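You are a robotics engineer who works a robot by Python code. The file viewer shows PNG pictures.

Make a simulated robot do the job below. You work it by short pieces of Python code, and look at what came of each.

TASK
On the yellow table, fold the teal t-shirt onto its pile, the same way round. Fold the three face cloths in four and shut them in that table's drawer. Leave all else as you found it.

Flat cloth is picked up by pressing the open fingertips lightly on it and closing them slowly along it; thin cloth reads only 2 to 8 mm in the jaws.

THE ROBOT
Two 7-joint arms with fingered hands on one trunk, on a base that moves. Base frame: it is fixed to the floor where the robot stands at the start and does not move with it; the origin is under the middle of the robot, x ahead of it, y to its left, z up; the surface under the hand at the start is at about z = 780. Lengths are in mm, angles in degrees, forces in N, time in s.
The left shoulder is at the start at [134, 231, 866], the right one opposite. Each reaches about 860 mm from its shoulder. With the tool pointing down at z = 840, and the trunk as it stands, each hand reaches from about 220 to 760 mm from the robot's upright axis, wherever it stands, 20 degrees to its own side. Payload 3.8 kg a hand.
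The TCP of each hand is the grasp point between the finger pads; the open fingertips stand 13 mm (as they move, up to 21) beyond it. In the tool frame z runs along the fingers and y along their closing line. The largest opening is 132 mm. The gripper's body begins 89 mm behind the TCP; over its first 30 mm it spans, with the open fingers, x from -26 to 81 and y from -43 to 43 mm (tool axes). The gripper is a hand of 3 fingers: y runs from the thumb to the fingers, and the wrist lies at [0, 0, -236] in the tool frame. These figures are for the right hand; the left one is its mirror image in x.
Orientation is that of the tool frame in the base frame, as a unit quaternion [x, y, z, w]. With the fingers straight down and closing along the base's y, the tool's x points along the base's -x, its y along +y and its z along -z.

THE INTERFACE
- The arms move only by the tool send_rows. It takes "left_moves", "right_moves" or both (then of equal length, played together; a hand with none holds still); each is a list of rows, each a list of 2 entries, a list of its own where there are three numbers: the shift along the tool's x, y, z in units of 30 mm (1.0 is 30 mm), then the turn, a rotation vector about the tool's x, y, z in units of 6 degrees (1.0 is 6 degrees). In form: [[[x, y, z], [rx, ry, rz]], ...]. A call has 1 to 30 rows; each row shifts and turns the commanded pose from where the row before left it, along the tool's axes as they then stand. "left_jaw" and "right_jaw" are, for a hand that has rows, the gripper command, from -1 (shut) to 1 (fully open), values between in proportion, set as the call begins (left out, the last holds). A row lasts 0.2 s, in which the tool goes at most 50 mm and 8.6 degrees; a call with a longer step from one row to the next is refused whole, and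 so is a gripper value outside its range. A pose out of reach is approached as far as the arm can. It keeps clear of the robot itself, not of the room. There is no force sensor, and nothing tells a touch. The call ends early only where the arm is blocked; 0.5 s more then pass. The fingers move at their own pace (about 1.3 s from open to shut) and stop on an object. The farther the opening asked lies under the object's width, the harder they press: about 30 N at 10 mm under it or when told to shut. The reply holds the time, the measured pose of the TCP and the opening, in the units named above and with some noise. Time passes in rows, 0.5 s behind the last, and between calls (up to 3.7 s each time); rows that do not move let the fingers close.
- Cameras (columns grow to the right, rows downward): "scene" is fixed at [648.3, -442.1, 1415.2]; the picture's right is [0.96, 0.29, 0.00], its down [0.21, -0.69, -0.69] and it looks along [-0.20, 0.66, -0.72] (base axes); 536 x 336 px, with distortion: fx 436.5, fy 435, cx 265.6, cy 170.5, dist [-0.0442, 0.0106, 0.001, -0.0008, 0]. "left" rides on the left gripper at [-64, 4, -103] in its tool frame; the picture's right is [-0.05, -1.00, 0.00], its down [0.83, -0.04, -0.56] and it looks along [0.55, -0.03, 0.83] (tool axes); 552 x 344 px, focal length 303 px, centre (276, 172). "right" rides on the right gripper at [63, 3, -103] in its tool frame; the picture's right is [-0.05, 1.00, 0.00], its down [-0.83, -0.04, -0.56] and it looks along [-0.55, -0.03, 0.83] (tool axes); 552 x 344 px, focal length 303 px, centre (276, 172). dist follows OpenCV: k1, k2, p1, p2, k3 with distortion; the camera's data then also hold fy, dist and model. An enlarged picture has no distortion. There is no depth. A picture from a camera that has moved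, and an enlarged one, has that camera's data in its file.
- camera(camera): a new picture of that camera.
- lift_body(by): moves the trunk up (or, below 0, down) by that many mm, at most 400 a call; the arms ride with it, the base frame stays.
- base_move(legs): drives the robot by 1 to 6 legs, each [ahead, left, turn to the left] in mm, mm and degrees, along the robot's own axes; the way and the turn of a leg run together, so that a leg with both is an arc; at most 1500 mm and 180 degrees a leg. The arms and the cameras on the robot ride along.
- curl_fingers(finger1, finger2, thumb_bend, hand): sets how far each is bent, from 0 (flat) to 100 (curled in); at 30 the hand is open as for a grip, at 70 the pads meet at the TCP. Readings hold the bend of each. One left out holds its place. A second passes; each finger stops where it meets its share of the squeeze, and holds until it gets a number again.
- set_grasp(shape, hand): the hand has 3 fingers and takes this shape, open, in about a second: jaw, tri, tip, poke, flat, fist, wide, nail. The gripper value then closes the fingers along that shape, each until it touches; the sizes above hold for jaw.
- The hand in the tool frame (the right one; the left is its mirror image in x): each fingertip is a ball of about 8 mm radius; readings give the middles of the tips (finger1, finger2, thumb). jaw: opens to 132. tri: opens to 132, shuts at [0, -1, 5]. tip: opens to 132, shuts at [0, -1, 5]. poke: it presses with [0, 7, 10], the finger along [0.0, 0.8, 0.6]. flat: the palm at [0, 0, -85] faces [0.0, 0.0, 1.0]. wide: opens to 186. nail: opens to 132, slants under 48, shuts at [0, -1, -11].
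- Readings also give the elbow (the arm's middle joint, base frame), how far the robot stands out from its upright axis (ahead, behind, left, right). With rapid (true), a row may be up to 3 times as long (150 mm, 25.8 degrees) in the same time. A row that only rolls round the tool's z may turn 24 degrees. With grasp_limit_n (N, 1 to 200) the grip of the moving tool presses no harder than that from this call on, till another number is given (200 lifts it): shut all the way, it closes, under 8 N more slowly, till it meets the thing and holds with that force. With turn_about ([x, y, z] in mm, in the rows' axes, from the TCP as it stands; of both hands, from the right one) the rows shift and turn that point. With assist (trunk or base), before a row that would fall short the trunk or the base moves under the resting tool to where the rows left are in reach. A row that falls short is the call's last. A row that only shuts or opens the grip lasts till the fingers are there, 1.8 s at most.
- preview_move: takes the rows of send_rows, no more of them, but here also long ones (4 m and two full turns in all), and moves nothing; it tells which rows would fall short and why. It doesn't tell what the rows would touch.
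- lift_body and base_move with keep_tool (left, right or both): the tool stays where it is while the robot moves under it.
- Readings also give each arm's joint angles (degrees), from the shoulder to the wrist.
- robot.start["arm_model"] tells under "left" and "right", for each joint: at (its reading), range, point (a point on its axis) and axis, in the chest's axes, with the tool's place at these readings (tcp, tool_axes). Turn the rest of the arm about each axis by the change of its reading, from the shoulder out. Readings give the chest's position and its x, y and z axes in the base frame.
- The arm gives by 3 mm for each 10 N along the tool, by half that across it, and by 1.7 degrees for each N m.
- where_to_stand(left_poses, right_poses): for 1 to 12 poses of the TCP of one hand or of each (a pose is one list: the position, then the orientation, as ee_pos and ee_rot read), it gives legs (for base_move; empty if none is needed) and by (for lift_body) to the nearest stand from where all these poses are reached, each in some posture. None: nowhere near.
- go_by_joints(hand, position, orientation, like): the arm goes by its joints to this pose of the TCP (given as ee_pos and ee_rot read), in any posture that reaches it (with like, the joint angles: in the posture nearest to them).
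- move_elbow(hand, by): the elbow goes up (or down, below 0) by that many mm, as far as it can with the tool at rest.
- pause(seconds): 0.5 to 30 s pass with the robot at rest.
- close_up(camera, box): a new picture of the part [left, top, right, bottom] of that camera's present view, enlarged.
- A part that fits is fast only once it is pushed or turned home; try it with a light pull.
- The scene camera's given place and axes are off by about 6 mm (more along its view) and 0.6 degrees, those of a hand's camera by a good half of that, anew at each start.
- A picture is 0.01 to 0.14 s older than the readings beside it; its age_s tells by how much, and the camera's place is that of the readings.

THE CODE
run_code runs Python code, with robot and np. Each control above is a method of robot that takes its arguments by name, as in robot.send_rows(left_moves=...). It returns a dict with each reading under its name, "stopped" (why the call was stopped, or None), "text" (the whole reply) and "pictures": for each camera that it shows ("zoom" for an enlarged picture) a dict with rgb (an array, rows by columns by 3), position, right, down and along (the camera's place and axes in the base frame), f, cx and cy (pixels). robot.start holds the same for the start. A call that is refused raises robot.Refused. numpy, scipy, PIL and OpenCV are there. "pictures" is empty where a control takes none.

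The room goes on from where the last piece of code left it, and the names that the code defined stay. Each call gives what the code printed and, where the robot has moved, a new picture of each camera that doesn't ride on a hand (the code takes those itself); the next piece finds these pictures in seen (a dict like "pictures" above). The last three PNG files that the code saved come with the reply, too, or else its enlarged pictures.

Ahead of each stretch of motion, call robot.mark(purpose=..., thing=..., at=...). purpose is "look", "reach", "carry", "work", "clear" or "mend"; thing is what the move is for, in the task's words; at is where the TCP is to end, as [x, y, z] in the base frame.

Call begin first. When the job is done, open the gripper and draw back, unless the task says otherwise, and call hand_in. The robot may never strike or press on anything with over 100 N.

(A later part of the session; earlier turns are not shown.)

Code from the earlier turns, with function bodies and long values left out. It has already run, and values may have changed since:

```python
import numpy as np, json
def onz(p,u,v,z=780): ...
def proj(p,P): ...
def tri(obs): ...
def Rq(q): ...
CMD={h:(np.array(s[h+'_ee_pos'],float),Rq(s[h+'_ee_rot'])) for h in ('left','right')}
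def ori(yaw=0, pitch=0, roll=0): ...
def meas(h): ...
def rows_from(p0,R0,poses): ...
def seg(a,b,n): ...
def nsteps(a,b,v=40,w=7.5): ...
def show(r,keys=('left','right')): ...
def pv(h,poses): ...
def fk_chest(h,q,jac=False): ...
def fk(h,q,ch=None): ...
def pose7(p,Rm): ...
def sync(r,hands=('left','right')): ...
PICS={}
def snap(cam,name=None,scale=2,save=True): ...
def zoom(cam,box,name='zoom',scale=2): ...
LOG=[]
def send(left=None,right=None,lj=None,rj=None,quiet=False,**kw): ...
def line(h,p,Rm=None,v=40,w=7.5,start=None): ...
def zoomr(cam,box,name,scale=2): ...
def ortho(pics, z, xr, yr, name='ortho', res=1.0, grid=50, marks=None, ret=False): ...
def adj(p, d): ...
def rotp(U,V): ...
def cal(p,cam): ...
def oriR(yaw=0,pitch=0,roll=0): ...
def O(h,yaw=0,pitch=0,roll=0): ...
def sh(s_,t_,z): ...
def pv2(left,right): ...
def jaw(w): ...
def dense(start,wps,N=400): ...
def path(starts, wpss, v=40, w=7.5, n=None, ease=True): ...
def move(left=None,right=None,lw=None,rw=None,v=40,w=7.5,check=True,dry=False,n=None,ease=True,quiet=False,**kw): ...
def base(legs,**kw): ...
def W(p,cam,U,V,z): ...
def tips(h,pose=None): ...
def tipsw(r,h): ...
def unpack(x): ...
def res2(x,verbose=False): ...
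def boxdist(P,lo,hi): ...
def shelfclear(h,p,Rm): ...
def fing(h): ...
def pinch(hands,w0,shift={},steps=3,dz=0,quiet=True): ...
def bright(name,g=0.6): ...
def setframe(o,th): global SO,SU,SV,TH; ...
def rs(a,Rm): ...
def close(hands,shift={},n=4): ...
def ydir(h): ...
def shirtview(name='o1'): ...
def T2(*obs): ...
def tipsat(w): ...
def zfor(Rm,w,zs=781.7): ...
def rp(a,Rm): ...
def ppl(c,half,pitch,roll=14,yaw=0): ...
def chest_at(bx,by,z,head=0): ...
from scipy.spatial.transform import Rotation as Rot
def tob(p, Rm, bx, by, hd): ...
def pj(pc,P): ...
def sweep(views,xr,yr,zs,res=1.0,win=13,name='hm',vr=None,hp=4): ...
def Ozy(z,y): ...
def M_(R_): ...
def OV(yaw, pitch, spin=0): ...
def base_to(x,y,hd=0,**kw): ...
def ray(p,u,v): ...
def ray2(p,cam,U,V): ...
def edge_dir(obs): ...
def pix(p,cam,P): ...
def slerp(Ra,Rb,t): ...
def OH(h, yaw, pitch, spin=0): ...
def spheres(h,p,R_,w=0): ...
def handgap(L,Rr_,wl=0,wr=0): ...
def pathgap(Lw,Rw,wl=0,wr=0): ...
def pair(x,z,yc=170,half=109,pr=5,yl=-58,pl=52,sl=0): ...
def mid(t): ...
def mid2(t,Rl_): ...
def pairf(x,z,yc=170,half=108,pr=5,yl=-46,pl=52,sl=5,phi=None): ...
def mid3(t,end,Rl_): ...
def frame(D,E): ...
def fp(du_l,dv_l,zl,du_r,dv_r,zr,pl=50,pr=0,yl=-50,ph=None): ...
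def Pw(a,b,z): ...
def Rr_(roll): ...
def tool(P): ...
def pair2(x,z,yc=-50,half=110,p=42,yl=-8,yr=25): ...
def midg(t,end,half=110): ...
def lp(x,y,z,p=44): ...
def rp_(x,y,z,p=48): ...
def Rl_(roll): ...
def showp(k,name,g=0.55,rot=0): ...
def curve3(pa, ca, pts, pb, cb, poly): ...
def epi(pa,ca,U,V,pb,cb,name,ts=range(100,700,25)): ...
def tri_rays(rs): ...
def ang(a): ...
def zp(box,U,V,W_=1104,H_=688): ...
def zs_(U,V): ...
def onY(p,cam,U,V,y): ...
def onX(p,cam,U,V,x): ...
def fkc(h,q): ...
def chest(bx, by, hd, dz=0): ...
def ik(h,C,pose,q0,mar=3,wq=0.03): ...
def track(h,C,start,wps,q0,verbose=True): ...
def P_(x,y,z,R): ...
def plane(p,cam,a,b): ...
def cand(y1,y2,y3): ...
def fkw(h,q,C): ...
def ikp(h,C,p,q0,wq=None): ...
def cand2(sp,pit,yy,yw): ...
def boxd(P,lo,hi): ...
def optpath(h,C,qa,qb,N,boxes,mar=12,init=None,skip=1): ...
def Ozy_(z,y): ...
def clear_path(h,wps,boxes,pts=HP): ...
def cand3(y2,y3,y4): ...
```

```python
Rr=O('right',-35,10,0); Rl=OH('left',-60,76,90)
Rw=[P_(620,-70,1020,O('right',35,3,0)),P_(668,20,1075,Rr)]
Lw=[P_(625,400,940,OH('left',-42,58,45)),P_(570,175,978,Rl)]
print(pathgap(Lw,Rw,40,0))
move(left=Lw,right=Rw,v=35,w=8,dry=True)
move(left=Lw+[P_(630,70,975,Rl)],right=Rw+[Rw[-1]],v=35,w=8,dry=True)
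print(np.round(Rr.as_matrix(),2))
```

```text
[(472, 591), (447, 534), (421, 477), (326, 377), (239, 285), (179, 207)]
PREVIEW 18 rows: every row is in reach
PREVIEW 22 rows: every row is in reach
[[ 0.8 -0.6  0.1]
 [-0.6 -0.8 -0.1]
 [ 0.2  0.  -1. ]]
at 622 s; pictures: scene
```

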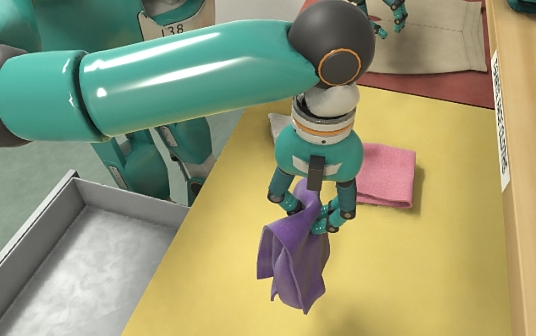

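```python
robot.mark(purpose='mend',thing='purple face cloth corner',at=[630,70,975])
print(shelfclear('right',*Rw[-1]))
r=move(left=Lw,right=Rw,v=32,w=7,lw=36)
robot.pause(seconds=1)
pl=snap('left','l'); ps=snap('scene','s'); pr=snap('right','r')
```

```text
73.12805877533826
t 626.6 stopped None base [141.5, 276.5, -14.9] chest [127.1, 277.9, 1181.4] trunk [-479.0, 2.0]
  left [569.3 174.3 977.7] z [0.49, -0.84, -0.25] y [0.87, 0.5, 0.0] w 35.9 err [-0.7 -0.7 -0.3] 0.3 J [21.4, 33.0, -31.3, 131.7, -157.7, 44.4, -73.7] elb [355.9, 626.9, 913.9]
  right [ 668.2   20.4 1075.3] z [0.14, -0.1, -0.99] y [-0.58, -0.82, -0.0] w 5.1 err [0.2 0.4 0.3] 0.3 J [96.3, 38.0, -58.7, 71.1, -100.4, 102.4, -18.5] elb [392.1, -112.0, 1230.2]
at 628 s; pictures: scene, l.png, s.png, r.png
```

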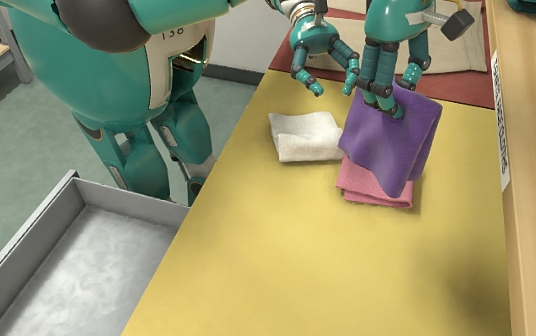

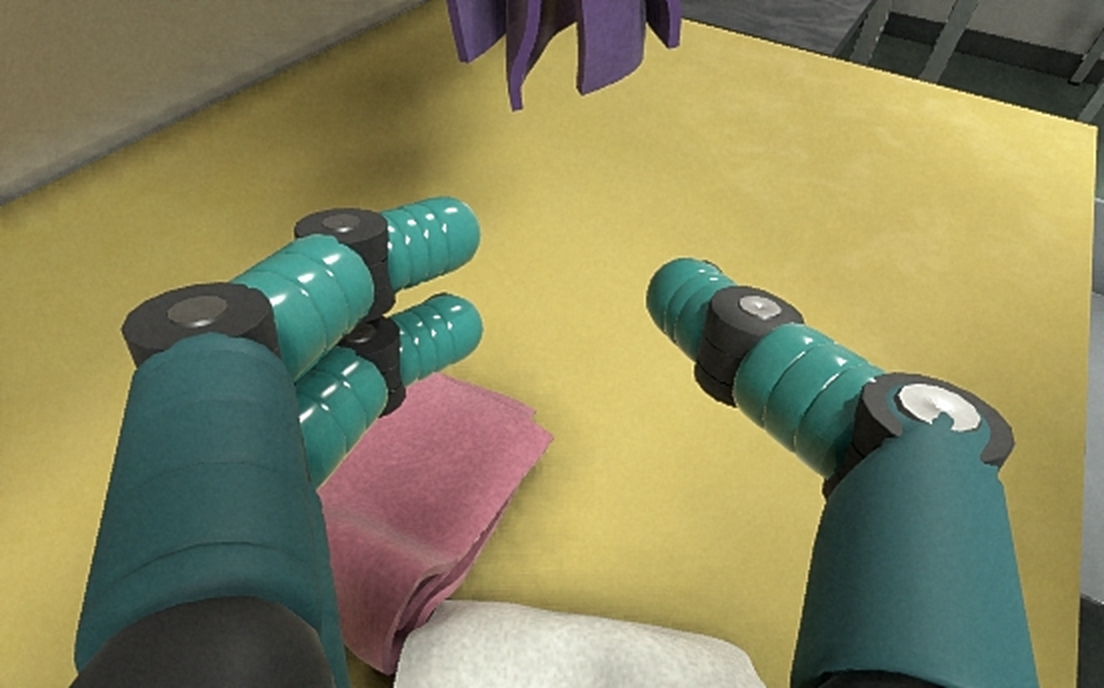

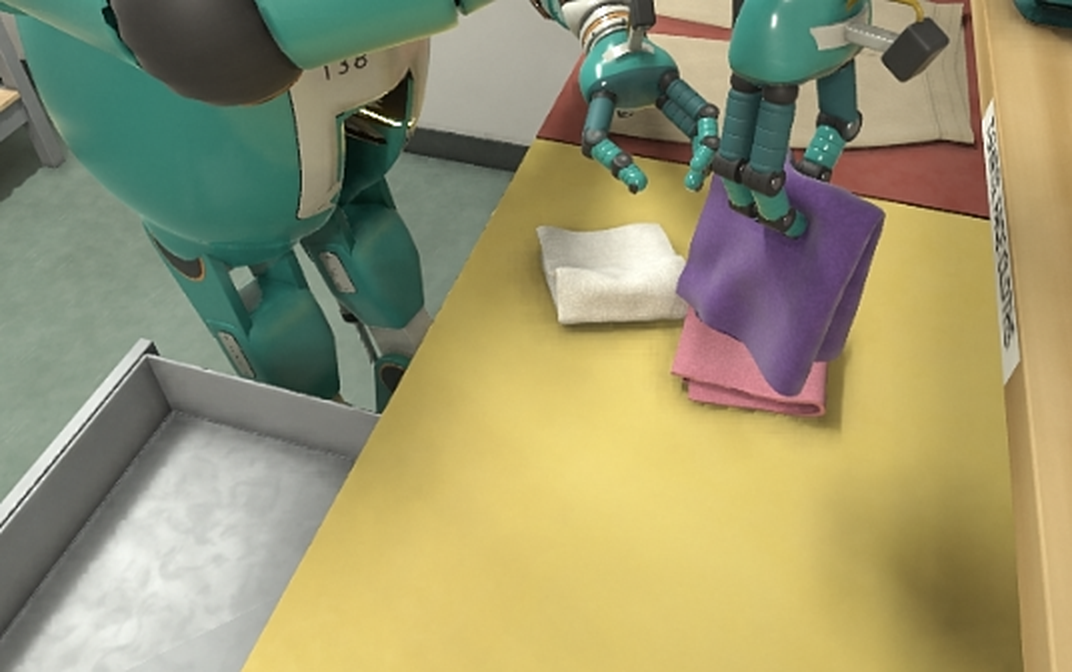

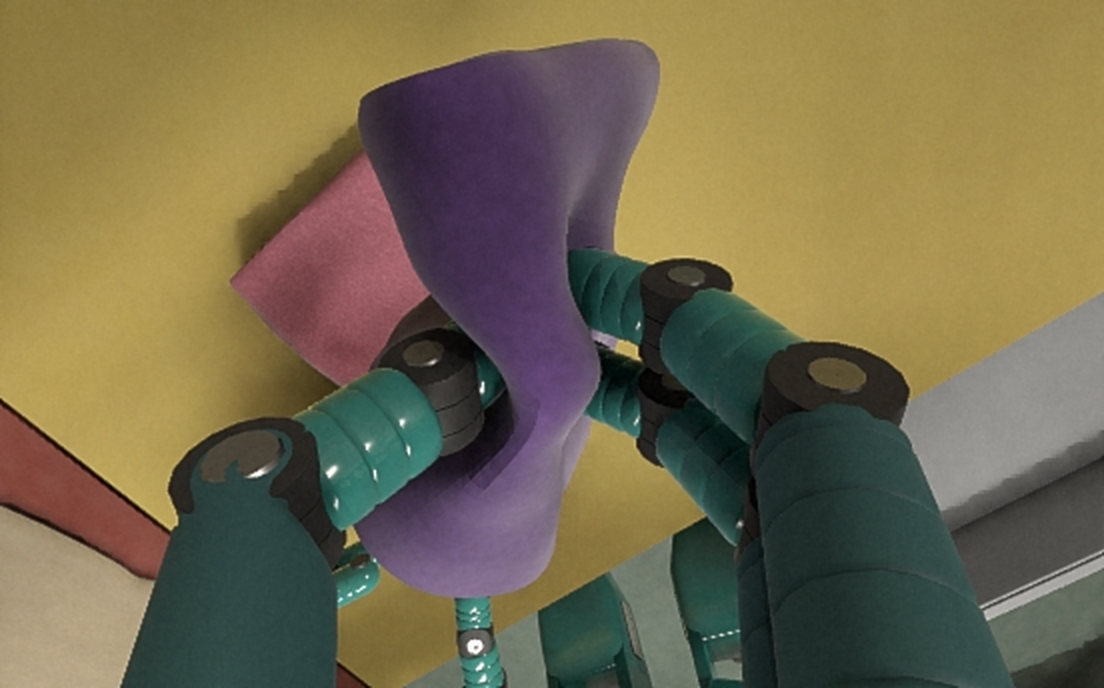

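```python
zl=zoom('left',[205,0,355,70],'zl'); bright('zl',0.6)
print(T2((pl,'left',675,46),(ps,'scene',677,291)))
```

```text
(array([606.2,  33.3, 974.8]), [0.18631459154357524, 0.18631459154337401])
at 628 s; pictures: zl.png
```

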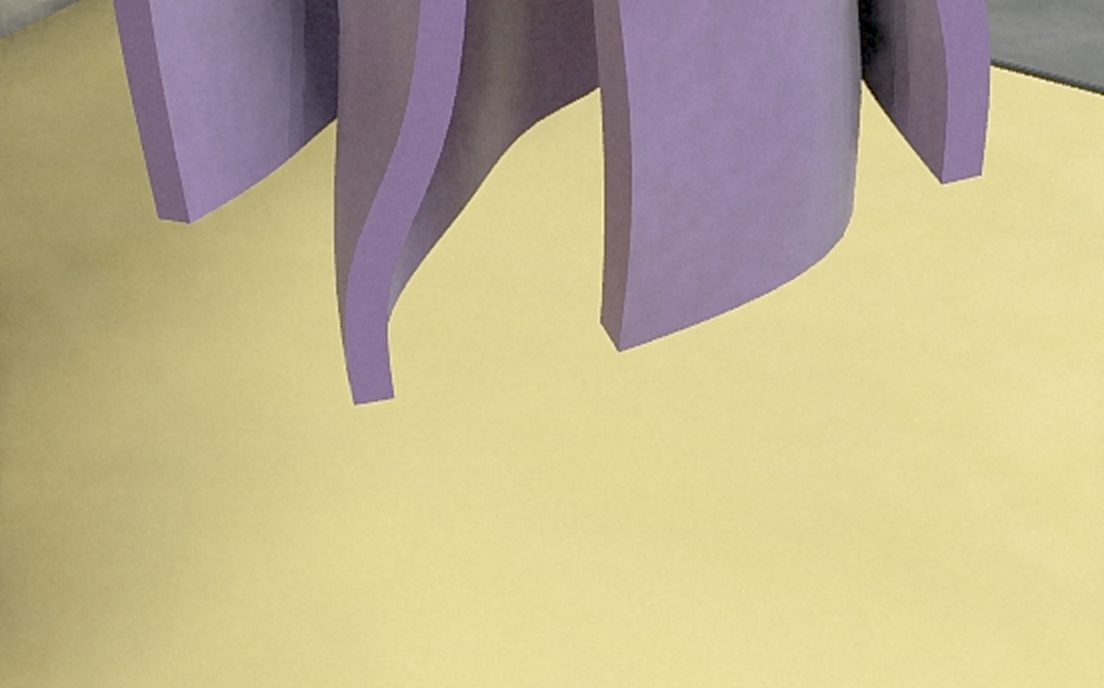

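```python
robot.mark(purpose='look',thing='purple face cloth',at=[572,165,1040])
r=move(left=[P_(572,165,1042,OH('left',-60,88,90))],v=25,w=5)
pl=snap('left','l'); zl=zoom('left',[170,20,400,220],'zl'); bright('zl',0.6)
```

```text
t 629.2 stopped None base [141.5, 276.5, -14.9] chest [126.9, 278.0, 1181.5] trunk [-479.0, 2.0]
  left [ 571.8  164.2 1042. ] z [0.5, -0.86, -0.04] y [0.86, 0.5, 0.0] w 35.9 err [-0.2 -0.8  0. ] 0.3 J [18.3, 22.4, -24.0, 132.7, -153.7, 40.5, -85.8] elb [327.0, 584.0, 886.0]
at 630 s; pictures: scene, l.png, zl.png
```

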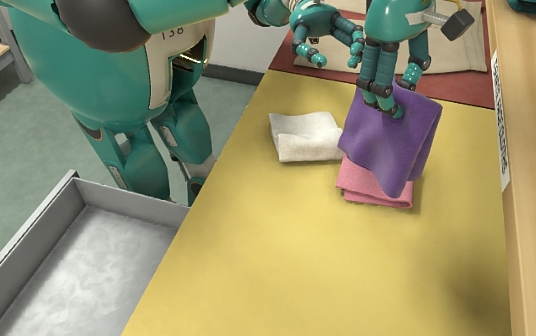

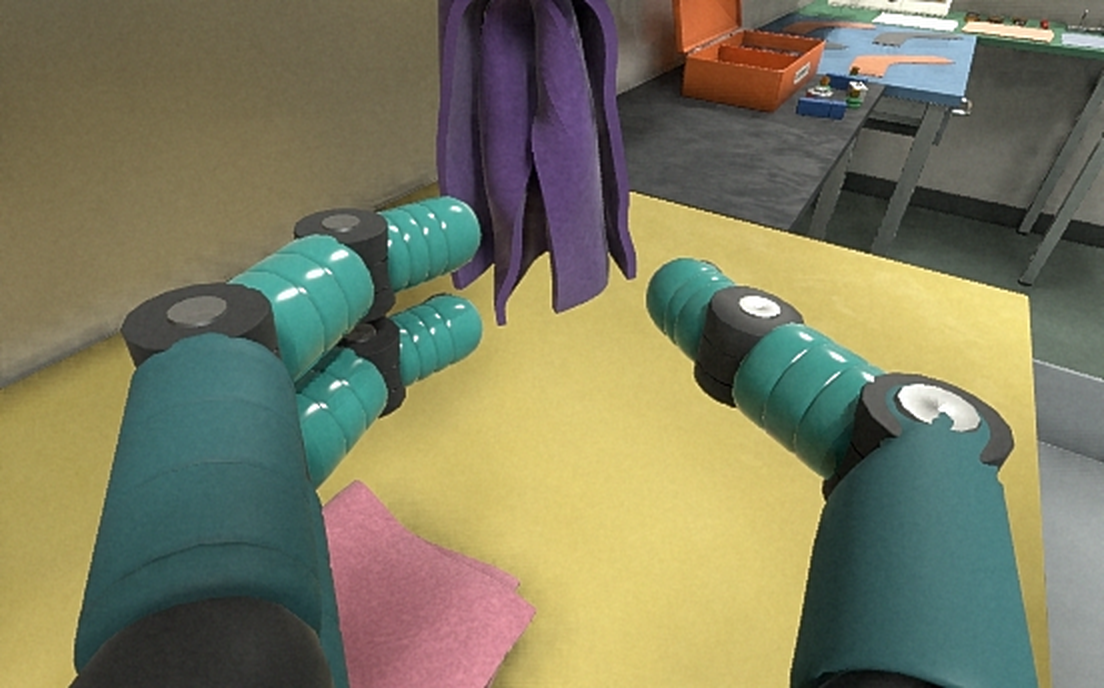

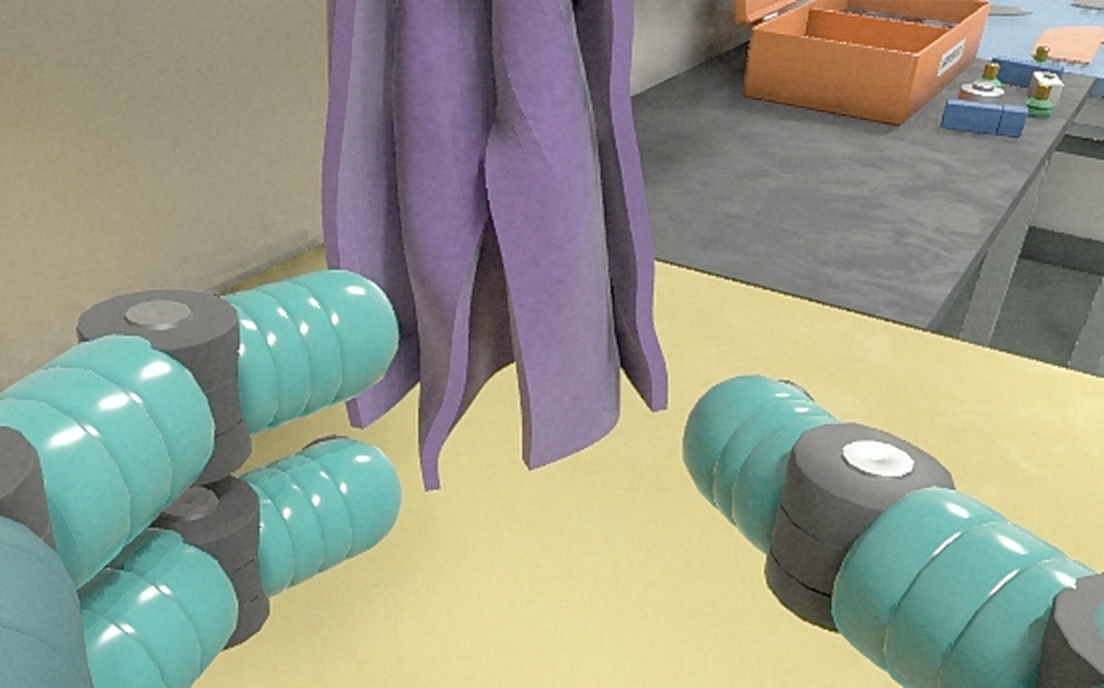

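```python
pl1=pl; 
# previous left view is gone from PICS; rebuild its rays from the kept zoom
print([k for k in PICS.keys()][-6:], LOG[-2]['left_ee_pos'], LOG[-1]['left_ee_pos'])
def camfrom(rr,h,ref,refr):
    # camera of an earlier reading, from a present picture and the two tool poses
    p1,R1=np.array(refr[h+'_ee_pos']),Rot.from_quat(refr[h+'_ee_rot']); p0,R0=np.array(rr[h+'_ee_pos']),Rot.from_quat(rr[h+'_ee_rot']); D=R0*R1.inv()
    q=dict(ref); q['position']=p0+D.apply(np.array(ref['position'])-p1)
    for k in ('right','down','along'): q[k]=D.apply(ref[k])
    return q
pl0=camfrom(LOG[-2],'left',pl,LOG[-1])
C4=[]
for a,b in (((465,60),(459,287)),((517,108),(502,323)),((583,93),(557,311)),((675,46),(631,277))):
    P,e=T2((pl0,'left',*a),(pl,'left',*b)); C4.append(P); p0,R0=meas('left'); print(np.round(P,1),np.round(e,1),'tool',np.round(R0.inv().apply(P-p0),1))
```

```text
['uR3', 's0', 'start_left', 'start_right', 'hdl0', 'hdl1'] [569.3, 174.3, 977.7] [571.8, 164.2, 1042.0]
[670.9  77.6 968.8] [1. 1.] tool [ 68.6  41.9 127.4]
[651.   72.7 954.3] [0.9 0.9] tool [ 83.2  22.2 122.1]
[631.2  57.6 960.1] [1. 1.] tool [ 77.2  -2.5 125. ]
[605.1  39.5 978.2] [1. 1.] tool [ 59.  -34.2 126.8]
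at 630 s; pictures: none, as the robot has not moved
```

```python
robot.mark(purpose='mend',thing='purple face cloth inner corner',at=[652,61,971])
Rl=OH('left',-60,82,90); zt=Rl.as_matrix()[:,2]; T=np.array([652,61,971.])
r=move(left=[(T-70*zt+[0,0,8],Rl),(T-36*zt,Rl)],v=20,lw=17)
pl=snap('left','l'); zl=zoom('left',[200,70,360,200],'zl'); bright('zl',0.6)
```

```text
t 631.3 stopped None base [141.5, 276.5, -14.9] chest [126.9, 278.0, 1181.6] trunk [-479.0, 2.0]
  left [634.3  91.3 975.7] z [0.5, -0.86, -0.14] y [0.87, 0.5, -0.0] w 16.4 err [ 0.1 -0.6 -0.3] 0.2 J [28.7, 16.5, -29.0, 110.2, -154.1, 35.4, -88.4] elb [370.1, 528.9, 895.1]
at 631 s; pictures: scene, l.png, zl.png
```

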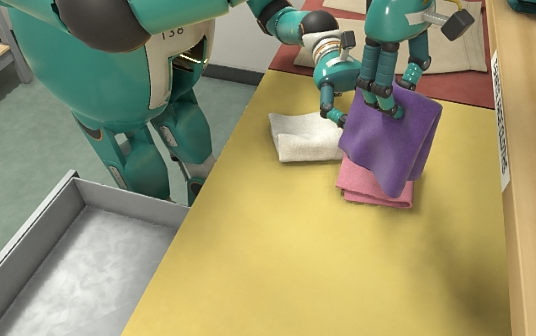

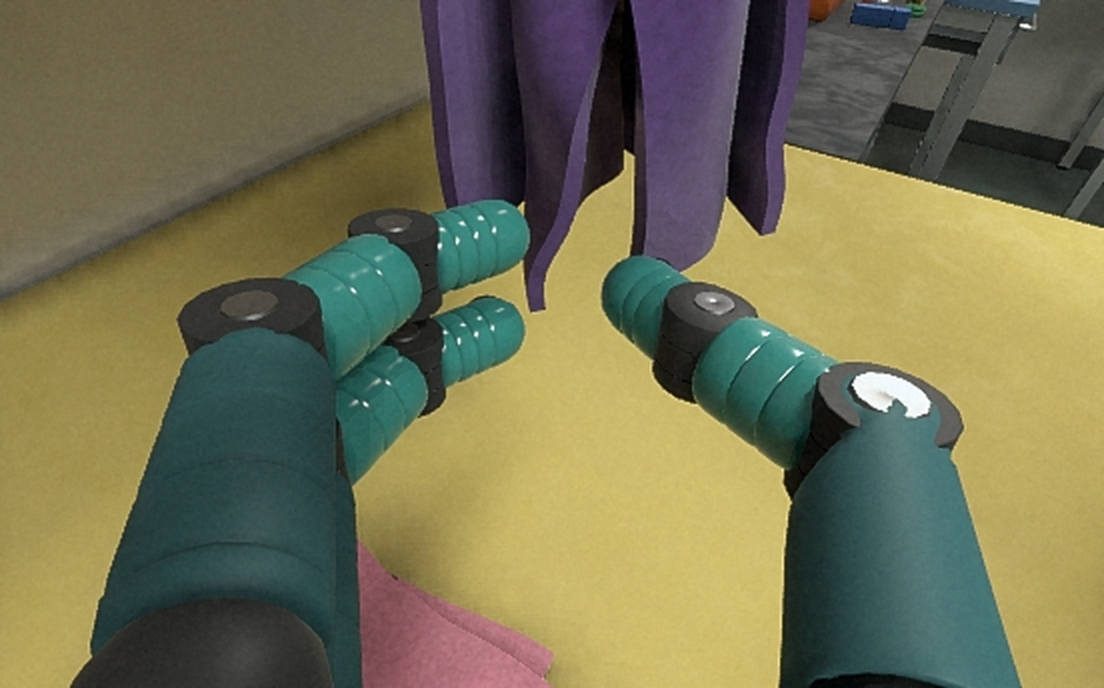

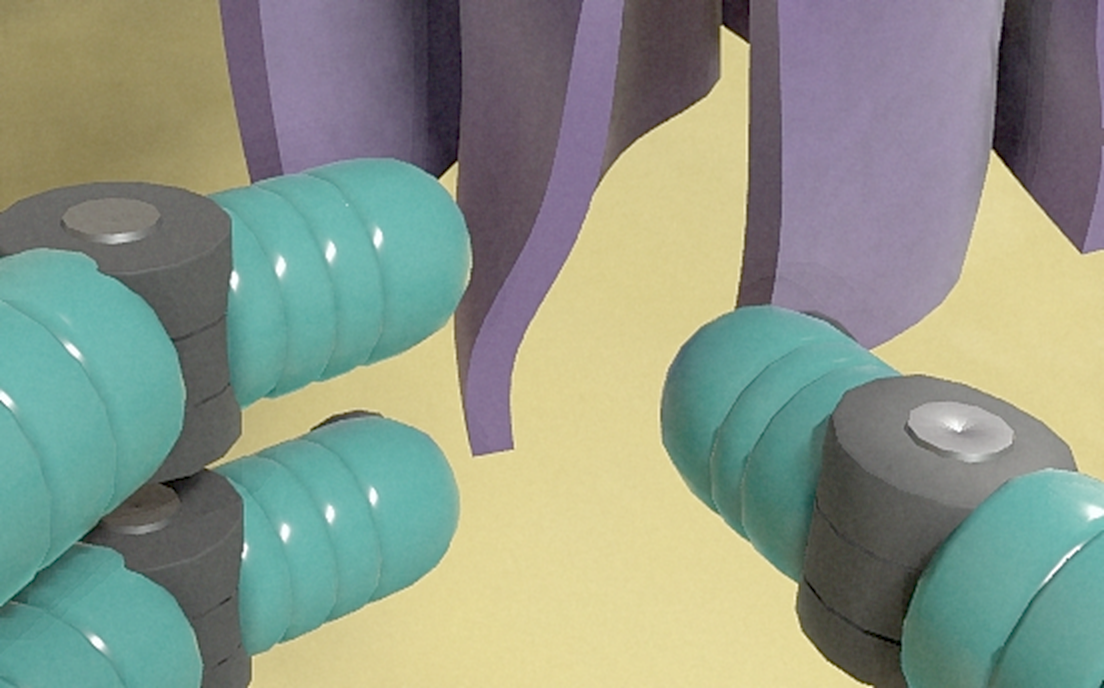

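```python
P,e=T2((pl1,'left',502,323),(pl,'left',537,310)); p0,R0=meas('left'); t=R0.inv().apply(P-p0); print(np.round(P,1),e,np.round(t,1))
# aim: corner 14 below, 9 behind the TCP, 2 to the finger side
goal=p0+R0.apply(t-np.array([14,2,-9.])); print(np.round(goal,1))
r=move(left=[(goal-20*zt,Rl),(goal,Rl)],v=8)
pl=snap('left','l'); zl=zoom('left',[200,90,360,230],'zl'); bright('zl',0.6)
```

```text
[653.1  72.1 952.9] [0.5548479173320048, 0.5548479173319051] [18.9  6.7 28.9]
[656.9  61.8 965.6]
t 633.0 stopped None base [141.5, 276.5, -14.9] chest [126.9, 278.1, 1181.6] trunk [-479.0, 2.0]
  left [656.2  61.5 965.1] z [0.5, -0.86, -0.14] y [0.86, 0.5, -0.0] w 16.4 err [-0.7 -0.3 -0.5] 0.3 J [33.2, 13.7, -30.1, 101.3, -153.9, 31.7, -89.4] elb [386.0, 502.9, 902.7]
at 633 s; pictures: scene, l.png, zl.png
```

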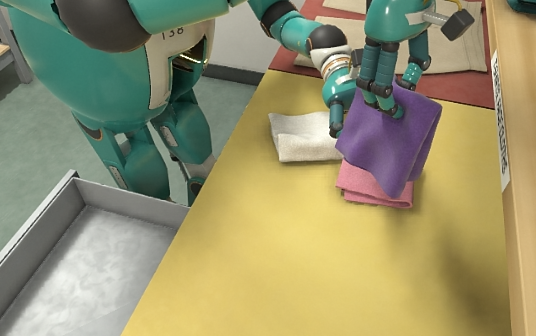

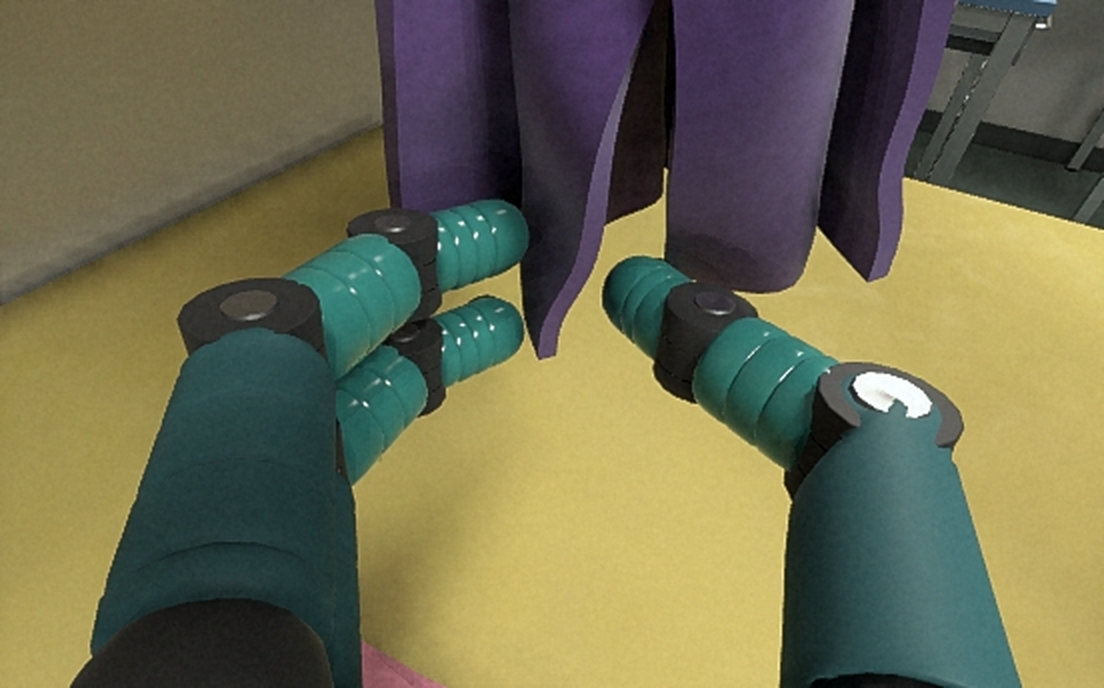

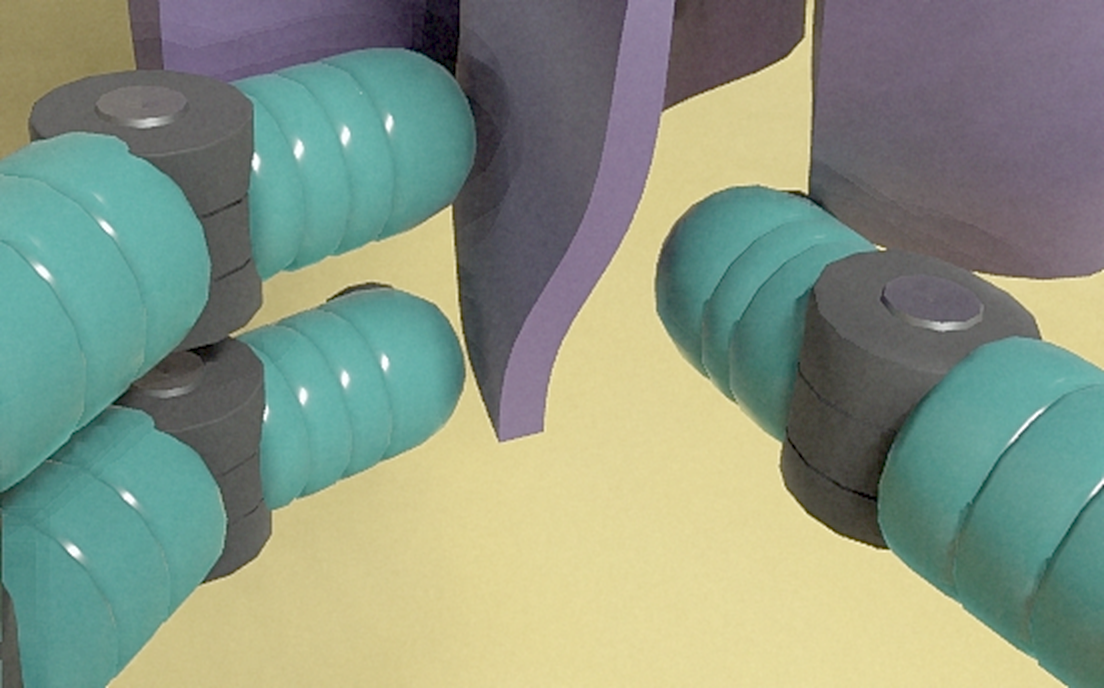

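```python
T=CMD['left'][0].copy(); Rr=CMD['right'][1]; pR=CMD['right'][0].copy()
V0=O('right',0,0,0)
Lw=[(T-50*zt,Rl),P_(590,200,985,Rl),P_(600,340,975,Rl),P_(610,440,965,Rl),P_(610,445,965,Rl)]
Rw=[(pR,Rr),P_(630,-25,1050,O('right',-28,7,0)),P_(480,-120,990,O('right',-12,2,0)),P_(310,-140,945,O('right',0,0,6)),P_(178,-125,870,O('right',0,0,12))]
move(left=Lw,right=Rw,v=35,dry=True)
def lay(x,y0,sgn=-1,zf=656,Rf=None,tilts=(16,25,36,45,50)):
    # y0: TCP at touchdown; moves toward sgn*y
    ds=(0,30,62,95,122); zs_=(123,101,76,53,36)
    return [P_(x,y0+sgn*d,zf+z,Rf(t)) for d,z,t in zip(ds,zs_,tilts)]
Lay=lay(174,-105,Rf=lambda t:O('right',0,0,t))
move(right=Rw+Lay+[P_(174,-290,735,O('right',0,0,48))],v=40,dry=True)
print(np.round(O('right',0,0,50).as_matrix(),2))
```

```text
PREVIEW 21 rows: every row is in reach
PREVIEW 25 rows: right hand would fall short: row 15, 19, 20, 21, 22 (row 15: joint 2, 4 at its end (1 is at the shoulder); short by 11.0 mm and 0.0 degrees; another posture of the arm reaches the last pose; with assist the robot looks for a place from which the rows are in reach)
[[ 1.   0.  -0. ]
 [ 0.  -0.6  0.8]
 [ 0.  -0.8 -0.6]]
at 633 s; pictures: scene
```

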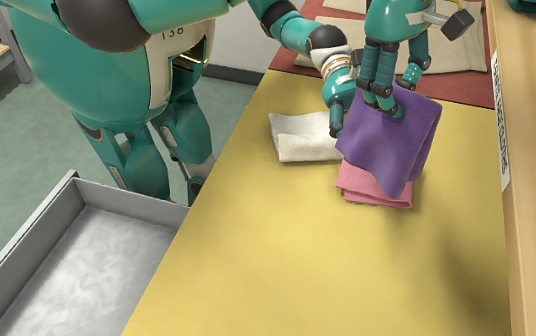

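```python
robot.mark(purpose='carry',thing='purple face cloth',at=[174,-226,692])
Rw=[(pR,Rr),P_(630,-30,1050,O('right',-28,7,0)),P_(480,-150,985,O('right',-12,2,0)),P_(310,-195,935,O('right',0,0,5)),P_(180,-150,838,O('right',0,0,13))]
LayP=[P_(174,y,z,O('right',0,0,t)) for y,z,t in ((-80,797,22),(-102,778,24),(-128,766,27),(-155,748,32),(-182,726,38),(-208,705,45),(-226,692,49))]
move(right=Rw+LayP+[P_(174,-290,735,O('right',0,0,48))],v=40,dry=True)
r=move(left=Lw,right=Rw,v=32)
pr=snap('right','r'); ps=snap('scene','s')
```

```text
PREVIEW 26 rows: every row is in reach
t 638.2 stopped None base [141.5, 276.5, -14.9] chest [126.8, 278.0, 1181.6] trunk [-479.0, 2.0]
  left [609.5 444.5 965.3] z [0.49, -0.86, -0.14] y [0.87, 0.5, 0.0] w 16.4 err [-0.5 -0.5  0.3] 0.2 J [6.1, 95.0, -38.9, 119.8, -125.9, -30.2, -76.1] elb [326.0, 809.9, 1187.1]
  right [ 179.1 -147.7  837.8] z [-0.0, 0.22, -0.97] y [-0.01, -0.97, -0.22] w 5.1 err [-0.9  2.3 -0.2] 0.6 J [25.8, 120.4, -71.6, 138.4, -85.9, 30.9, -82.4] elb [23.1, -248.0, 1319.2]
at 639 s; pictures: scene, r.png, s.png
```

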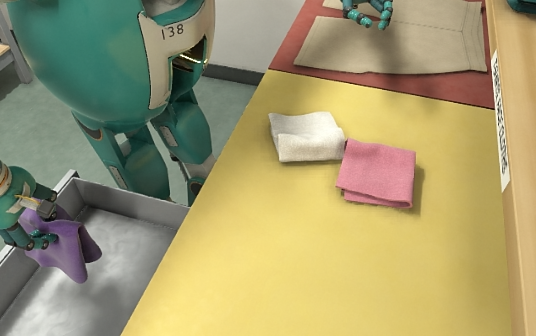

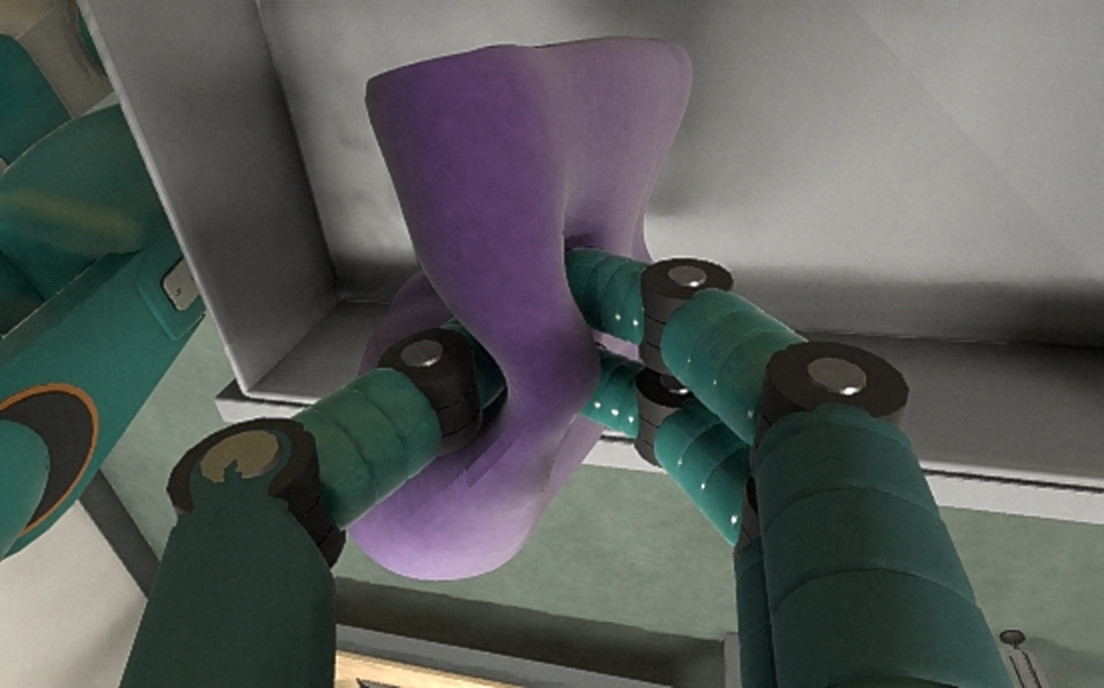

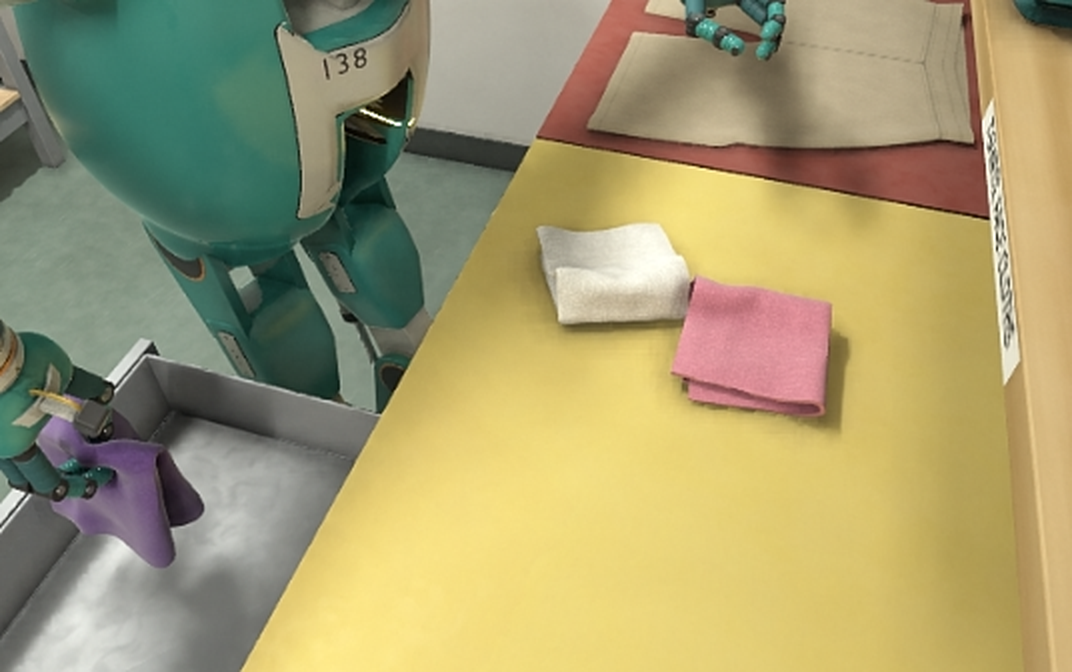

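```python
print('floor',T2((pr,'right',340,297),(ps,'scene',173,409)))
print('rim',T2((pr,'right',247,390),(ps,'scene',148,357)))
print('panel',T2((pr,'right',217,399),(ps,'scene',153,340)))
zs=zoom('scene',[0,160,130,300],'zs')
```

```text
floor (array([ 98. ,   2.6, 690.4]), [1.4565793435983252, 1.456579343598379])
rim (array([ 98.8,   1.2, 773.7]), [0.3095294870431659, 0.30952948704322614])
panel (array([ 82.7,  29.7, 764.6]), [0.16135138223755288, 0.16135138223759887])
at 640 s; pictures: zs.png
```

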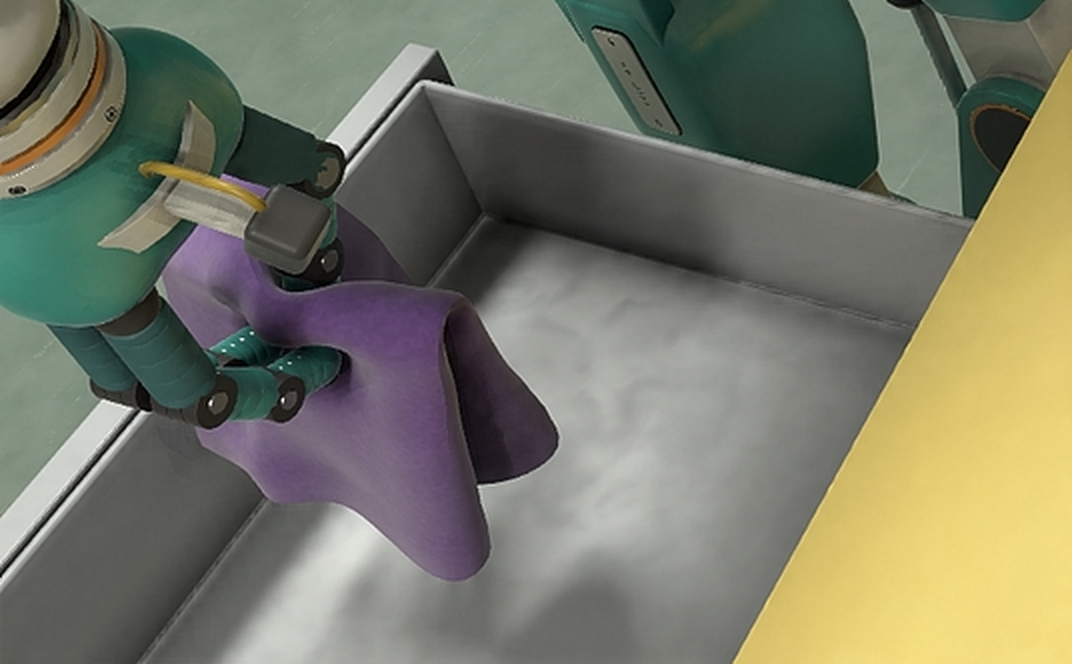

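```python
for x in (80,84,88):
    print(x,'rim',np.round(onX(pr,'right',247,390,x)),'floor',np.round(onX(pr,'right',340,297,x)),np.round(onX(pr,'right',1100,347,x)),np.round(onX(pr,'right',820,334,x)),'panel in',np.round(onX(pr,'right',1100,492,x-5)),'panel out',np.round(onX(pr,'right',1100,522,x-19)),np.round(onX(pr,'right',222,422,x-19)))
for y in (16,20,24): print(y,'rim',np.round(onY(pr,'right',247,390,y)),np.round(onY(pr,'right',80,10,y)),'floor',np.round(onY(pr,'right',340,297,y)),np.round(onY(pr,'right',258,10,y)))
```

```text
80 rim [ 80.  23. 753.] floor [ 80.  24. 663.] [  80. -364.  664.] [  80. -243.  669.] panel in [  75. -325.  755.] panel out [  61. -330.  756.] [ 61.  42. 757.]
84 rim [ 84.  18. 758.] floor [ 84.  19. 669.] [  84. -359.  671.] [  84. -241.  675.] panel in [  79. -322.  760.] panel out [  65. -327.  760.] [ 65.  37. 761.]
88 rim [ 88.  14. 762.] floor [ 88.  15. 676.] [  88. -355.  678.] [  88. -239.  682.] panel in [  83. -318.  764.] panel out [  69. -324.  764.] [ 69.  32. 765.]
16 rim [ 86.  16. 760.] [239.  16. 762.] floor [ 87.  16. 674.] [231.  16. 674.]
20 rim [ 83.  20. 756.] [239.  20. 759.] floor [ 83.  20. 668.] [231.  20. 669.]
24 rim [ 79.  24. 752.] [239.  24. 755.] floor [ 80.  24. 663.] [230.  24. 663.]
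at 640 s; pictures: none, as the robot has not moved
```

```python
LayP=[P_(177,y,z+6,O('right',0,0,t)) for y,z,t in ((-82,799,21),(-102,778,24),(-128,766,27),(-155,748,32),(-182,726,38),(-208,705,45),(-226,693,49))]
r=move(right=LayP,v=18,w=4)
pr=snap('right','r'); zs=zoom('scene',[0,190,170,336],'zs')
```

```text
t 643.5 stopped None base [141.5, 276.5, -14.9] chest [126.9, 278.0, 1181.6] trunk [-479.0, 2.0]
  right [ 176.5 -223.9  699.4] z [0.0, 0.76, -0.66] y [0.0, -0.66, -0.76] w 5.5 err [-0.5  2.1  0.4] 0.1 J [20.6, 80.5, -73.6, 65.8, -28.0, 71.8, -155.2] elb [67.0, -277.0, 1103.1]
at 644 s; pictures: scene, r.png, zs.png
```

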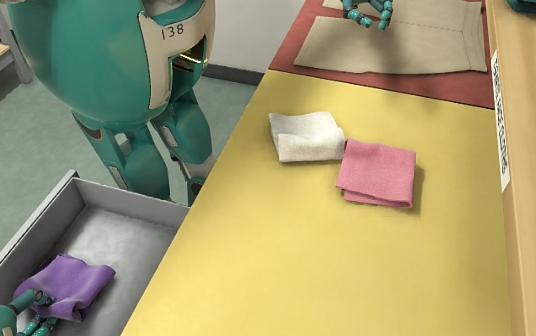

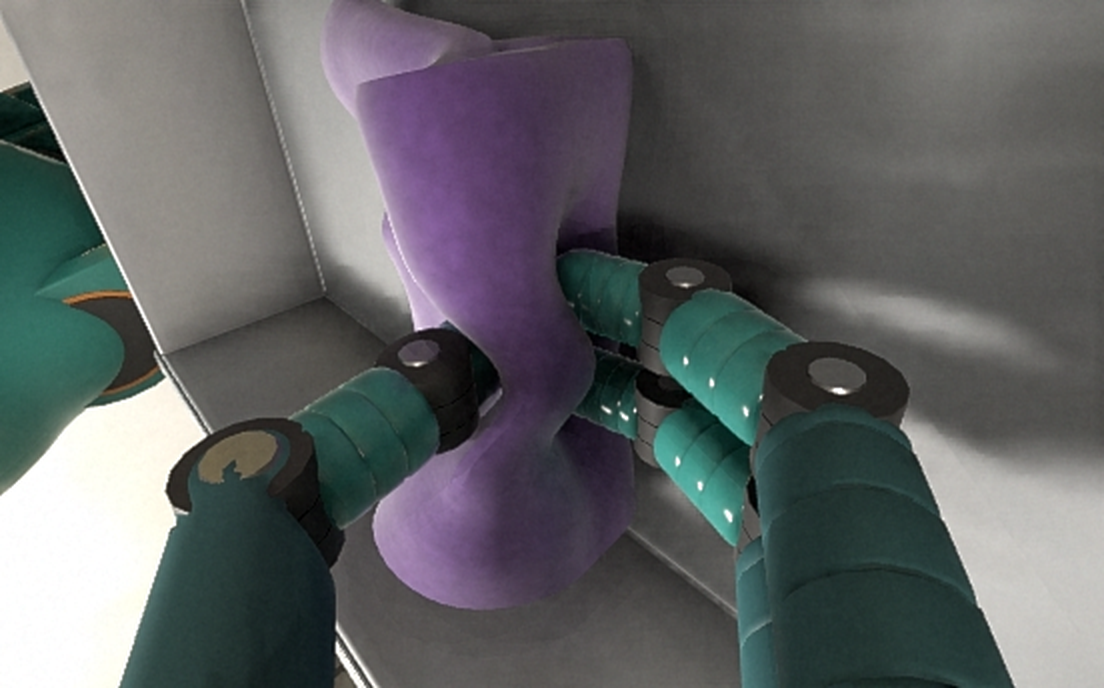

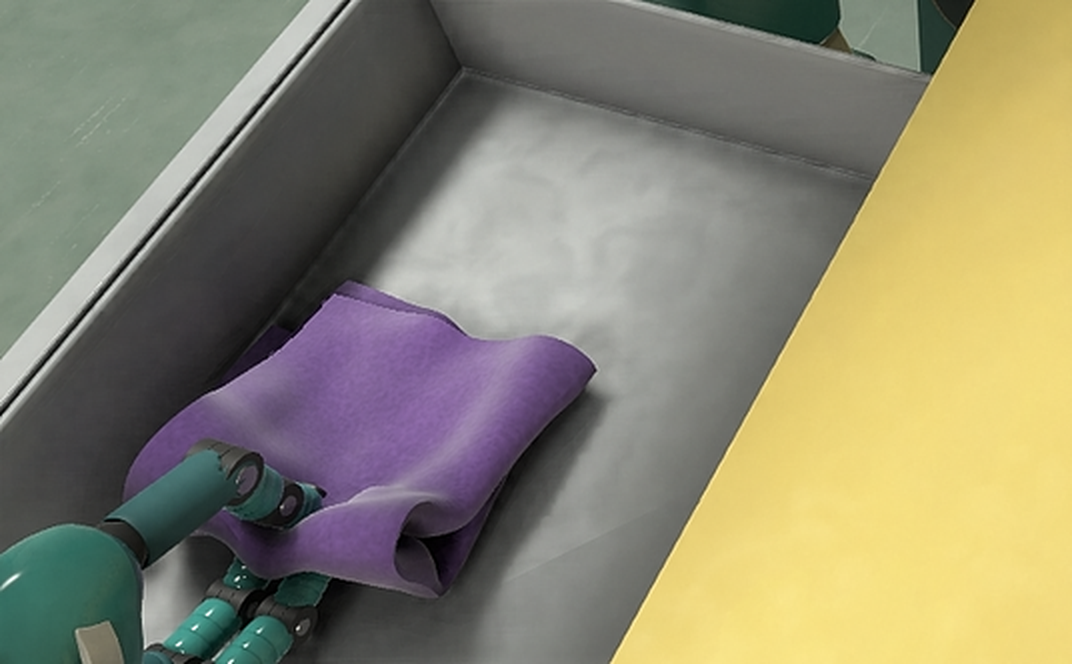

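```python
for nm,U,V,z in [('top inner',349,281,672),('top outer',335,294,678),('lower corner',275,326,663),('top fold corner',596,370,680),('lower fold corner',505,483,665),('lower2',500,490,662),('roll fold side',440,597,672)]:
    print(nm,np.round(W(zs,'scene',U,V,z-5)))
z2=zoom('scene',[10,240,130,336],'z2'); bright('z2',0.6)
print(tips('right'))
```

```text
top inner [ 103. -109.  667.]
top outer [ 105. -119.  673.]
lower corner [  78. -135.  658.]
top fold corner [ 237. -120.  675.]
lower fold corner [ 220. -172.  660.]
lower2 [ 219. -174.  657.]
roll fold side [ 227. -225.  667.]
[[ 188.3 -226.2  690.2]
 [ 164.3 -225.8  690.3]
 [ 176.4 -212.9  705.3]]
at 644 s; pictures: z2.png
```

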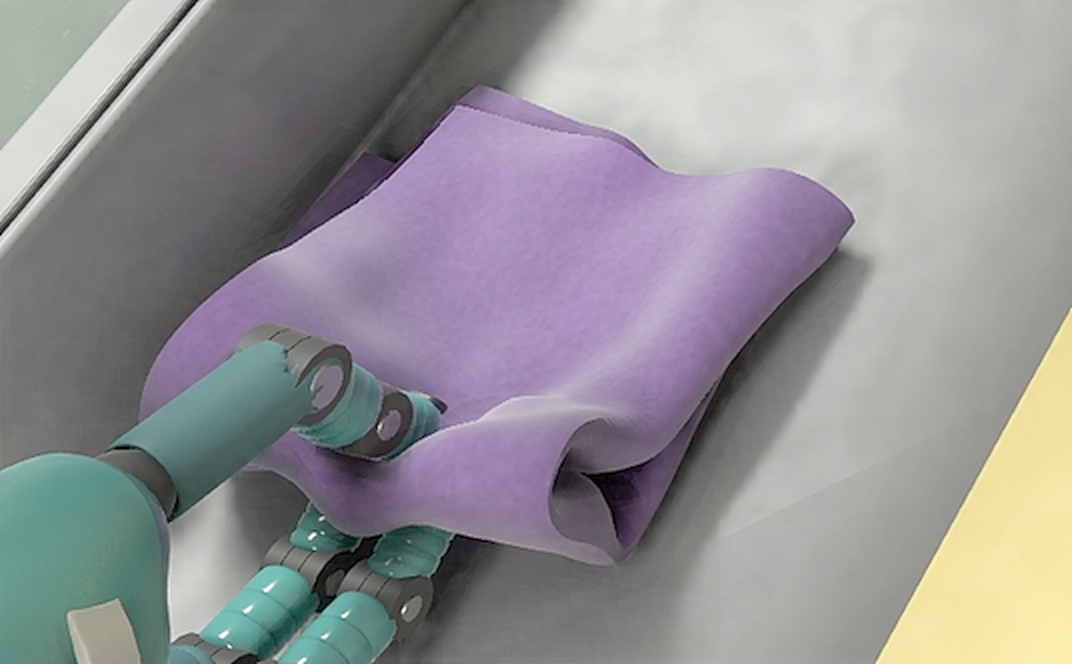

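```python
HB=np.array([[x,y,z] for x in (-25,25) for y,z in ((66,-33),(-66,-33),(48,-70),(-48,-70),(46,-95),(-46,-95),(45,-118),(-45,-118),(45,-140),(-45,-140),(45,-165),(-45,-165),(45,-190),(-45,-190),(48,-236),(-48,-236))]+[[83,y,z] for y in (-18,18) for z in (-88,-122)]+[[-62,y,z] for y in (-18,18) for z in (-105,-155)]+[[0,y,z] for y,z in ((32,12),(-32,12),(48,-3),(-48,-3))],float)
DW=[((62,-415,600),(400,-399,756),0),((62,19,600),(400,35,756),0),((62,-415,600),(84,35,757),0),((360,-480,752),(1060,470,781),0),((62,-415,600),(400,35,662),0)]
def wallclear(wps,start=None):
    P=path([start or CMD['right']],[wps],v=8,w=2,ease=False)[0]
    return np.round(np.array([[boxd(p+Rm.apply(HB),lo,hi).min() for lo,hi,_ in DW] for p,Rm in P]).min(0))
Dr=[P_(184,-249,699,O('right',0,0,47))]
Out=[P_(184,-262,703,O('right',0,0,46)),P_(184,-282,716,O('right',0,0,44)),P_(184,-298,745,O('right',0,0,38)),P_(195,-300,800,O('right',0,0,26))]
print('clear [right wall, left wall, front, table, floor]',wallclear(Dr),wallclear(Out,Dr[-1]))
move(right=Dr+Out,v=15,dry=True)
```

```text
clear [right wall, left wall, front, table, floor] [ 18. 221.  33.  93.   3.] [ 11. 245.  38.  93.   6.]
PREVIEW 12 rows: every row is in reach
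at 644 s; pictures: scene
```

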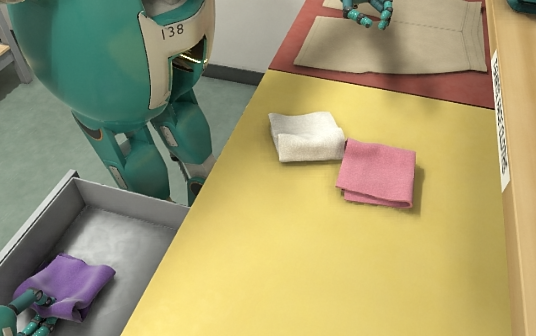

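```python
r=move(right=Dr,v=8)
zs=zoom('scene',[10,240,130,336],'z2'); bright('z2',0.6)
robot.mark(purpose='clear',thing='purple face cloth',at=[195,-300,800])
P=path([P_(184,-250,702,O('right',0,0,47))],[Out],v=14,w=4)[0]
r=send(right=[P_(184,-250,702,O('right',0,0,47))]*3+P,rj=jaw(30))
pr=snap('right','r'); zs=zoom('scene',[10,240,130,336],'zs'); bright('zs',0.6)
```

```text
t 644.9 stopped None base [141.5, 276.5, -14.9] chest [126.8, 278.1, 1181.6] trunk [-479.0, 2.0]
  right [ 182.8 -247.3  698.8] z [0.0, 0.73, -0.68] y [0.0, -0.68, -0.73] w 5.5 err [-1.2  1.7 -0.2] 0.2 J [22.1, 79.2, -73.3, 60.4, -29.1, 74.3, -155.4] elb [72.9, -276.0, 1097.0]
t 648.4 stopped None base [141.5, 276.5, -14.9] chest [126.9, 278.0, 1181.6] trunk [-479.0, 2.0]
  right [ 194.2 -298.   799.8] z [0.0, 0.44, -0.9] y [-0.0, -0.9, -0.44] w 30.8 err [-0.8  2.  -0.2] 0.2 J [24.2, 104.8, -70.4, 89.9, -38.6, 55.7, -140.2] elb [43.0, -278.1, 1237.9]
at 648 s; pictures: scene, z2.png, r.png, zs.png
```

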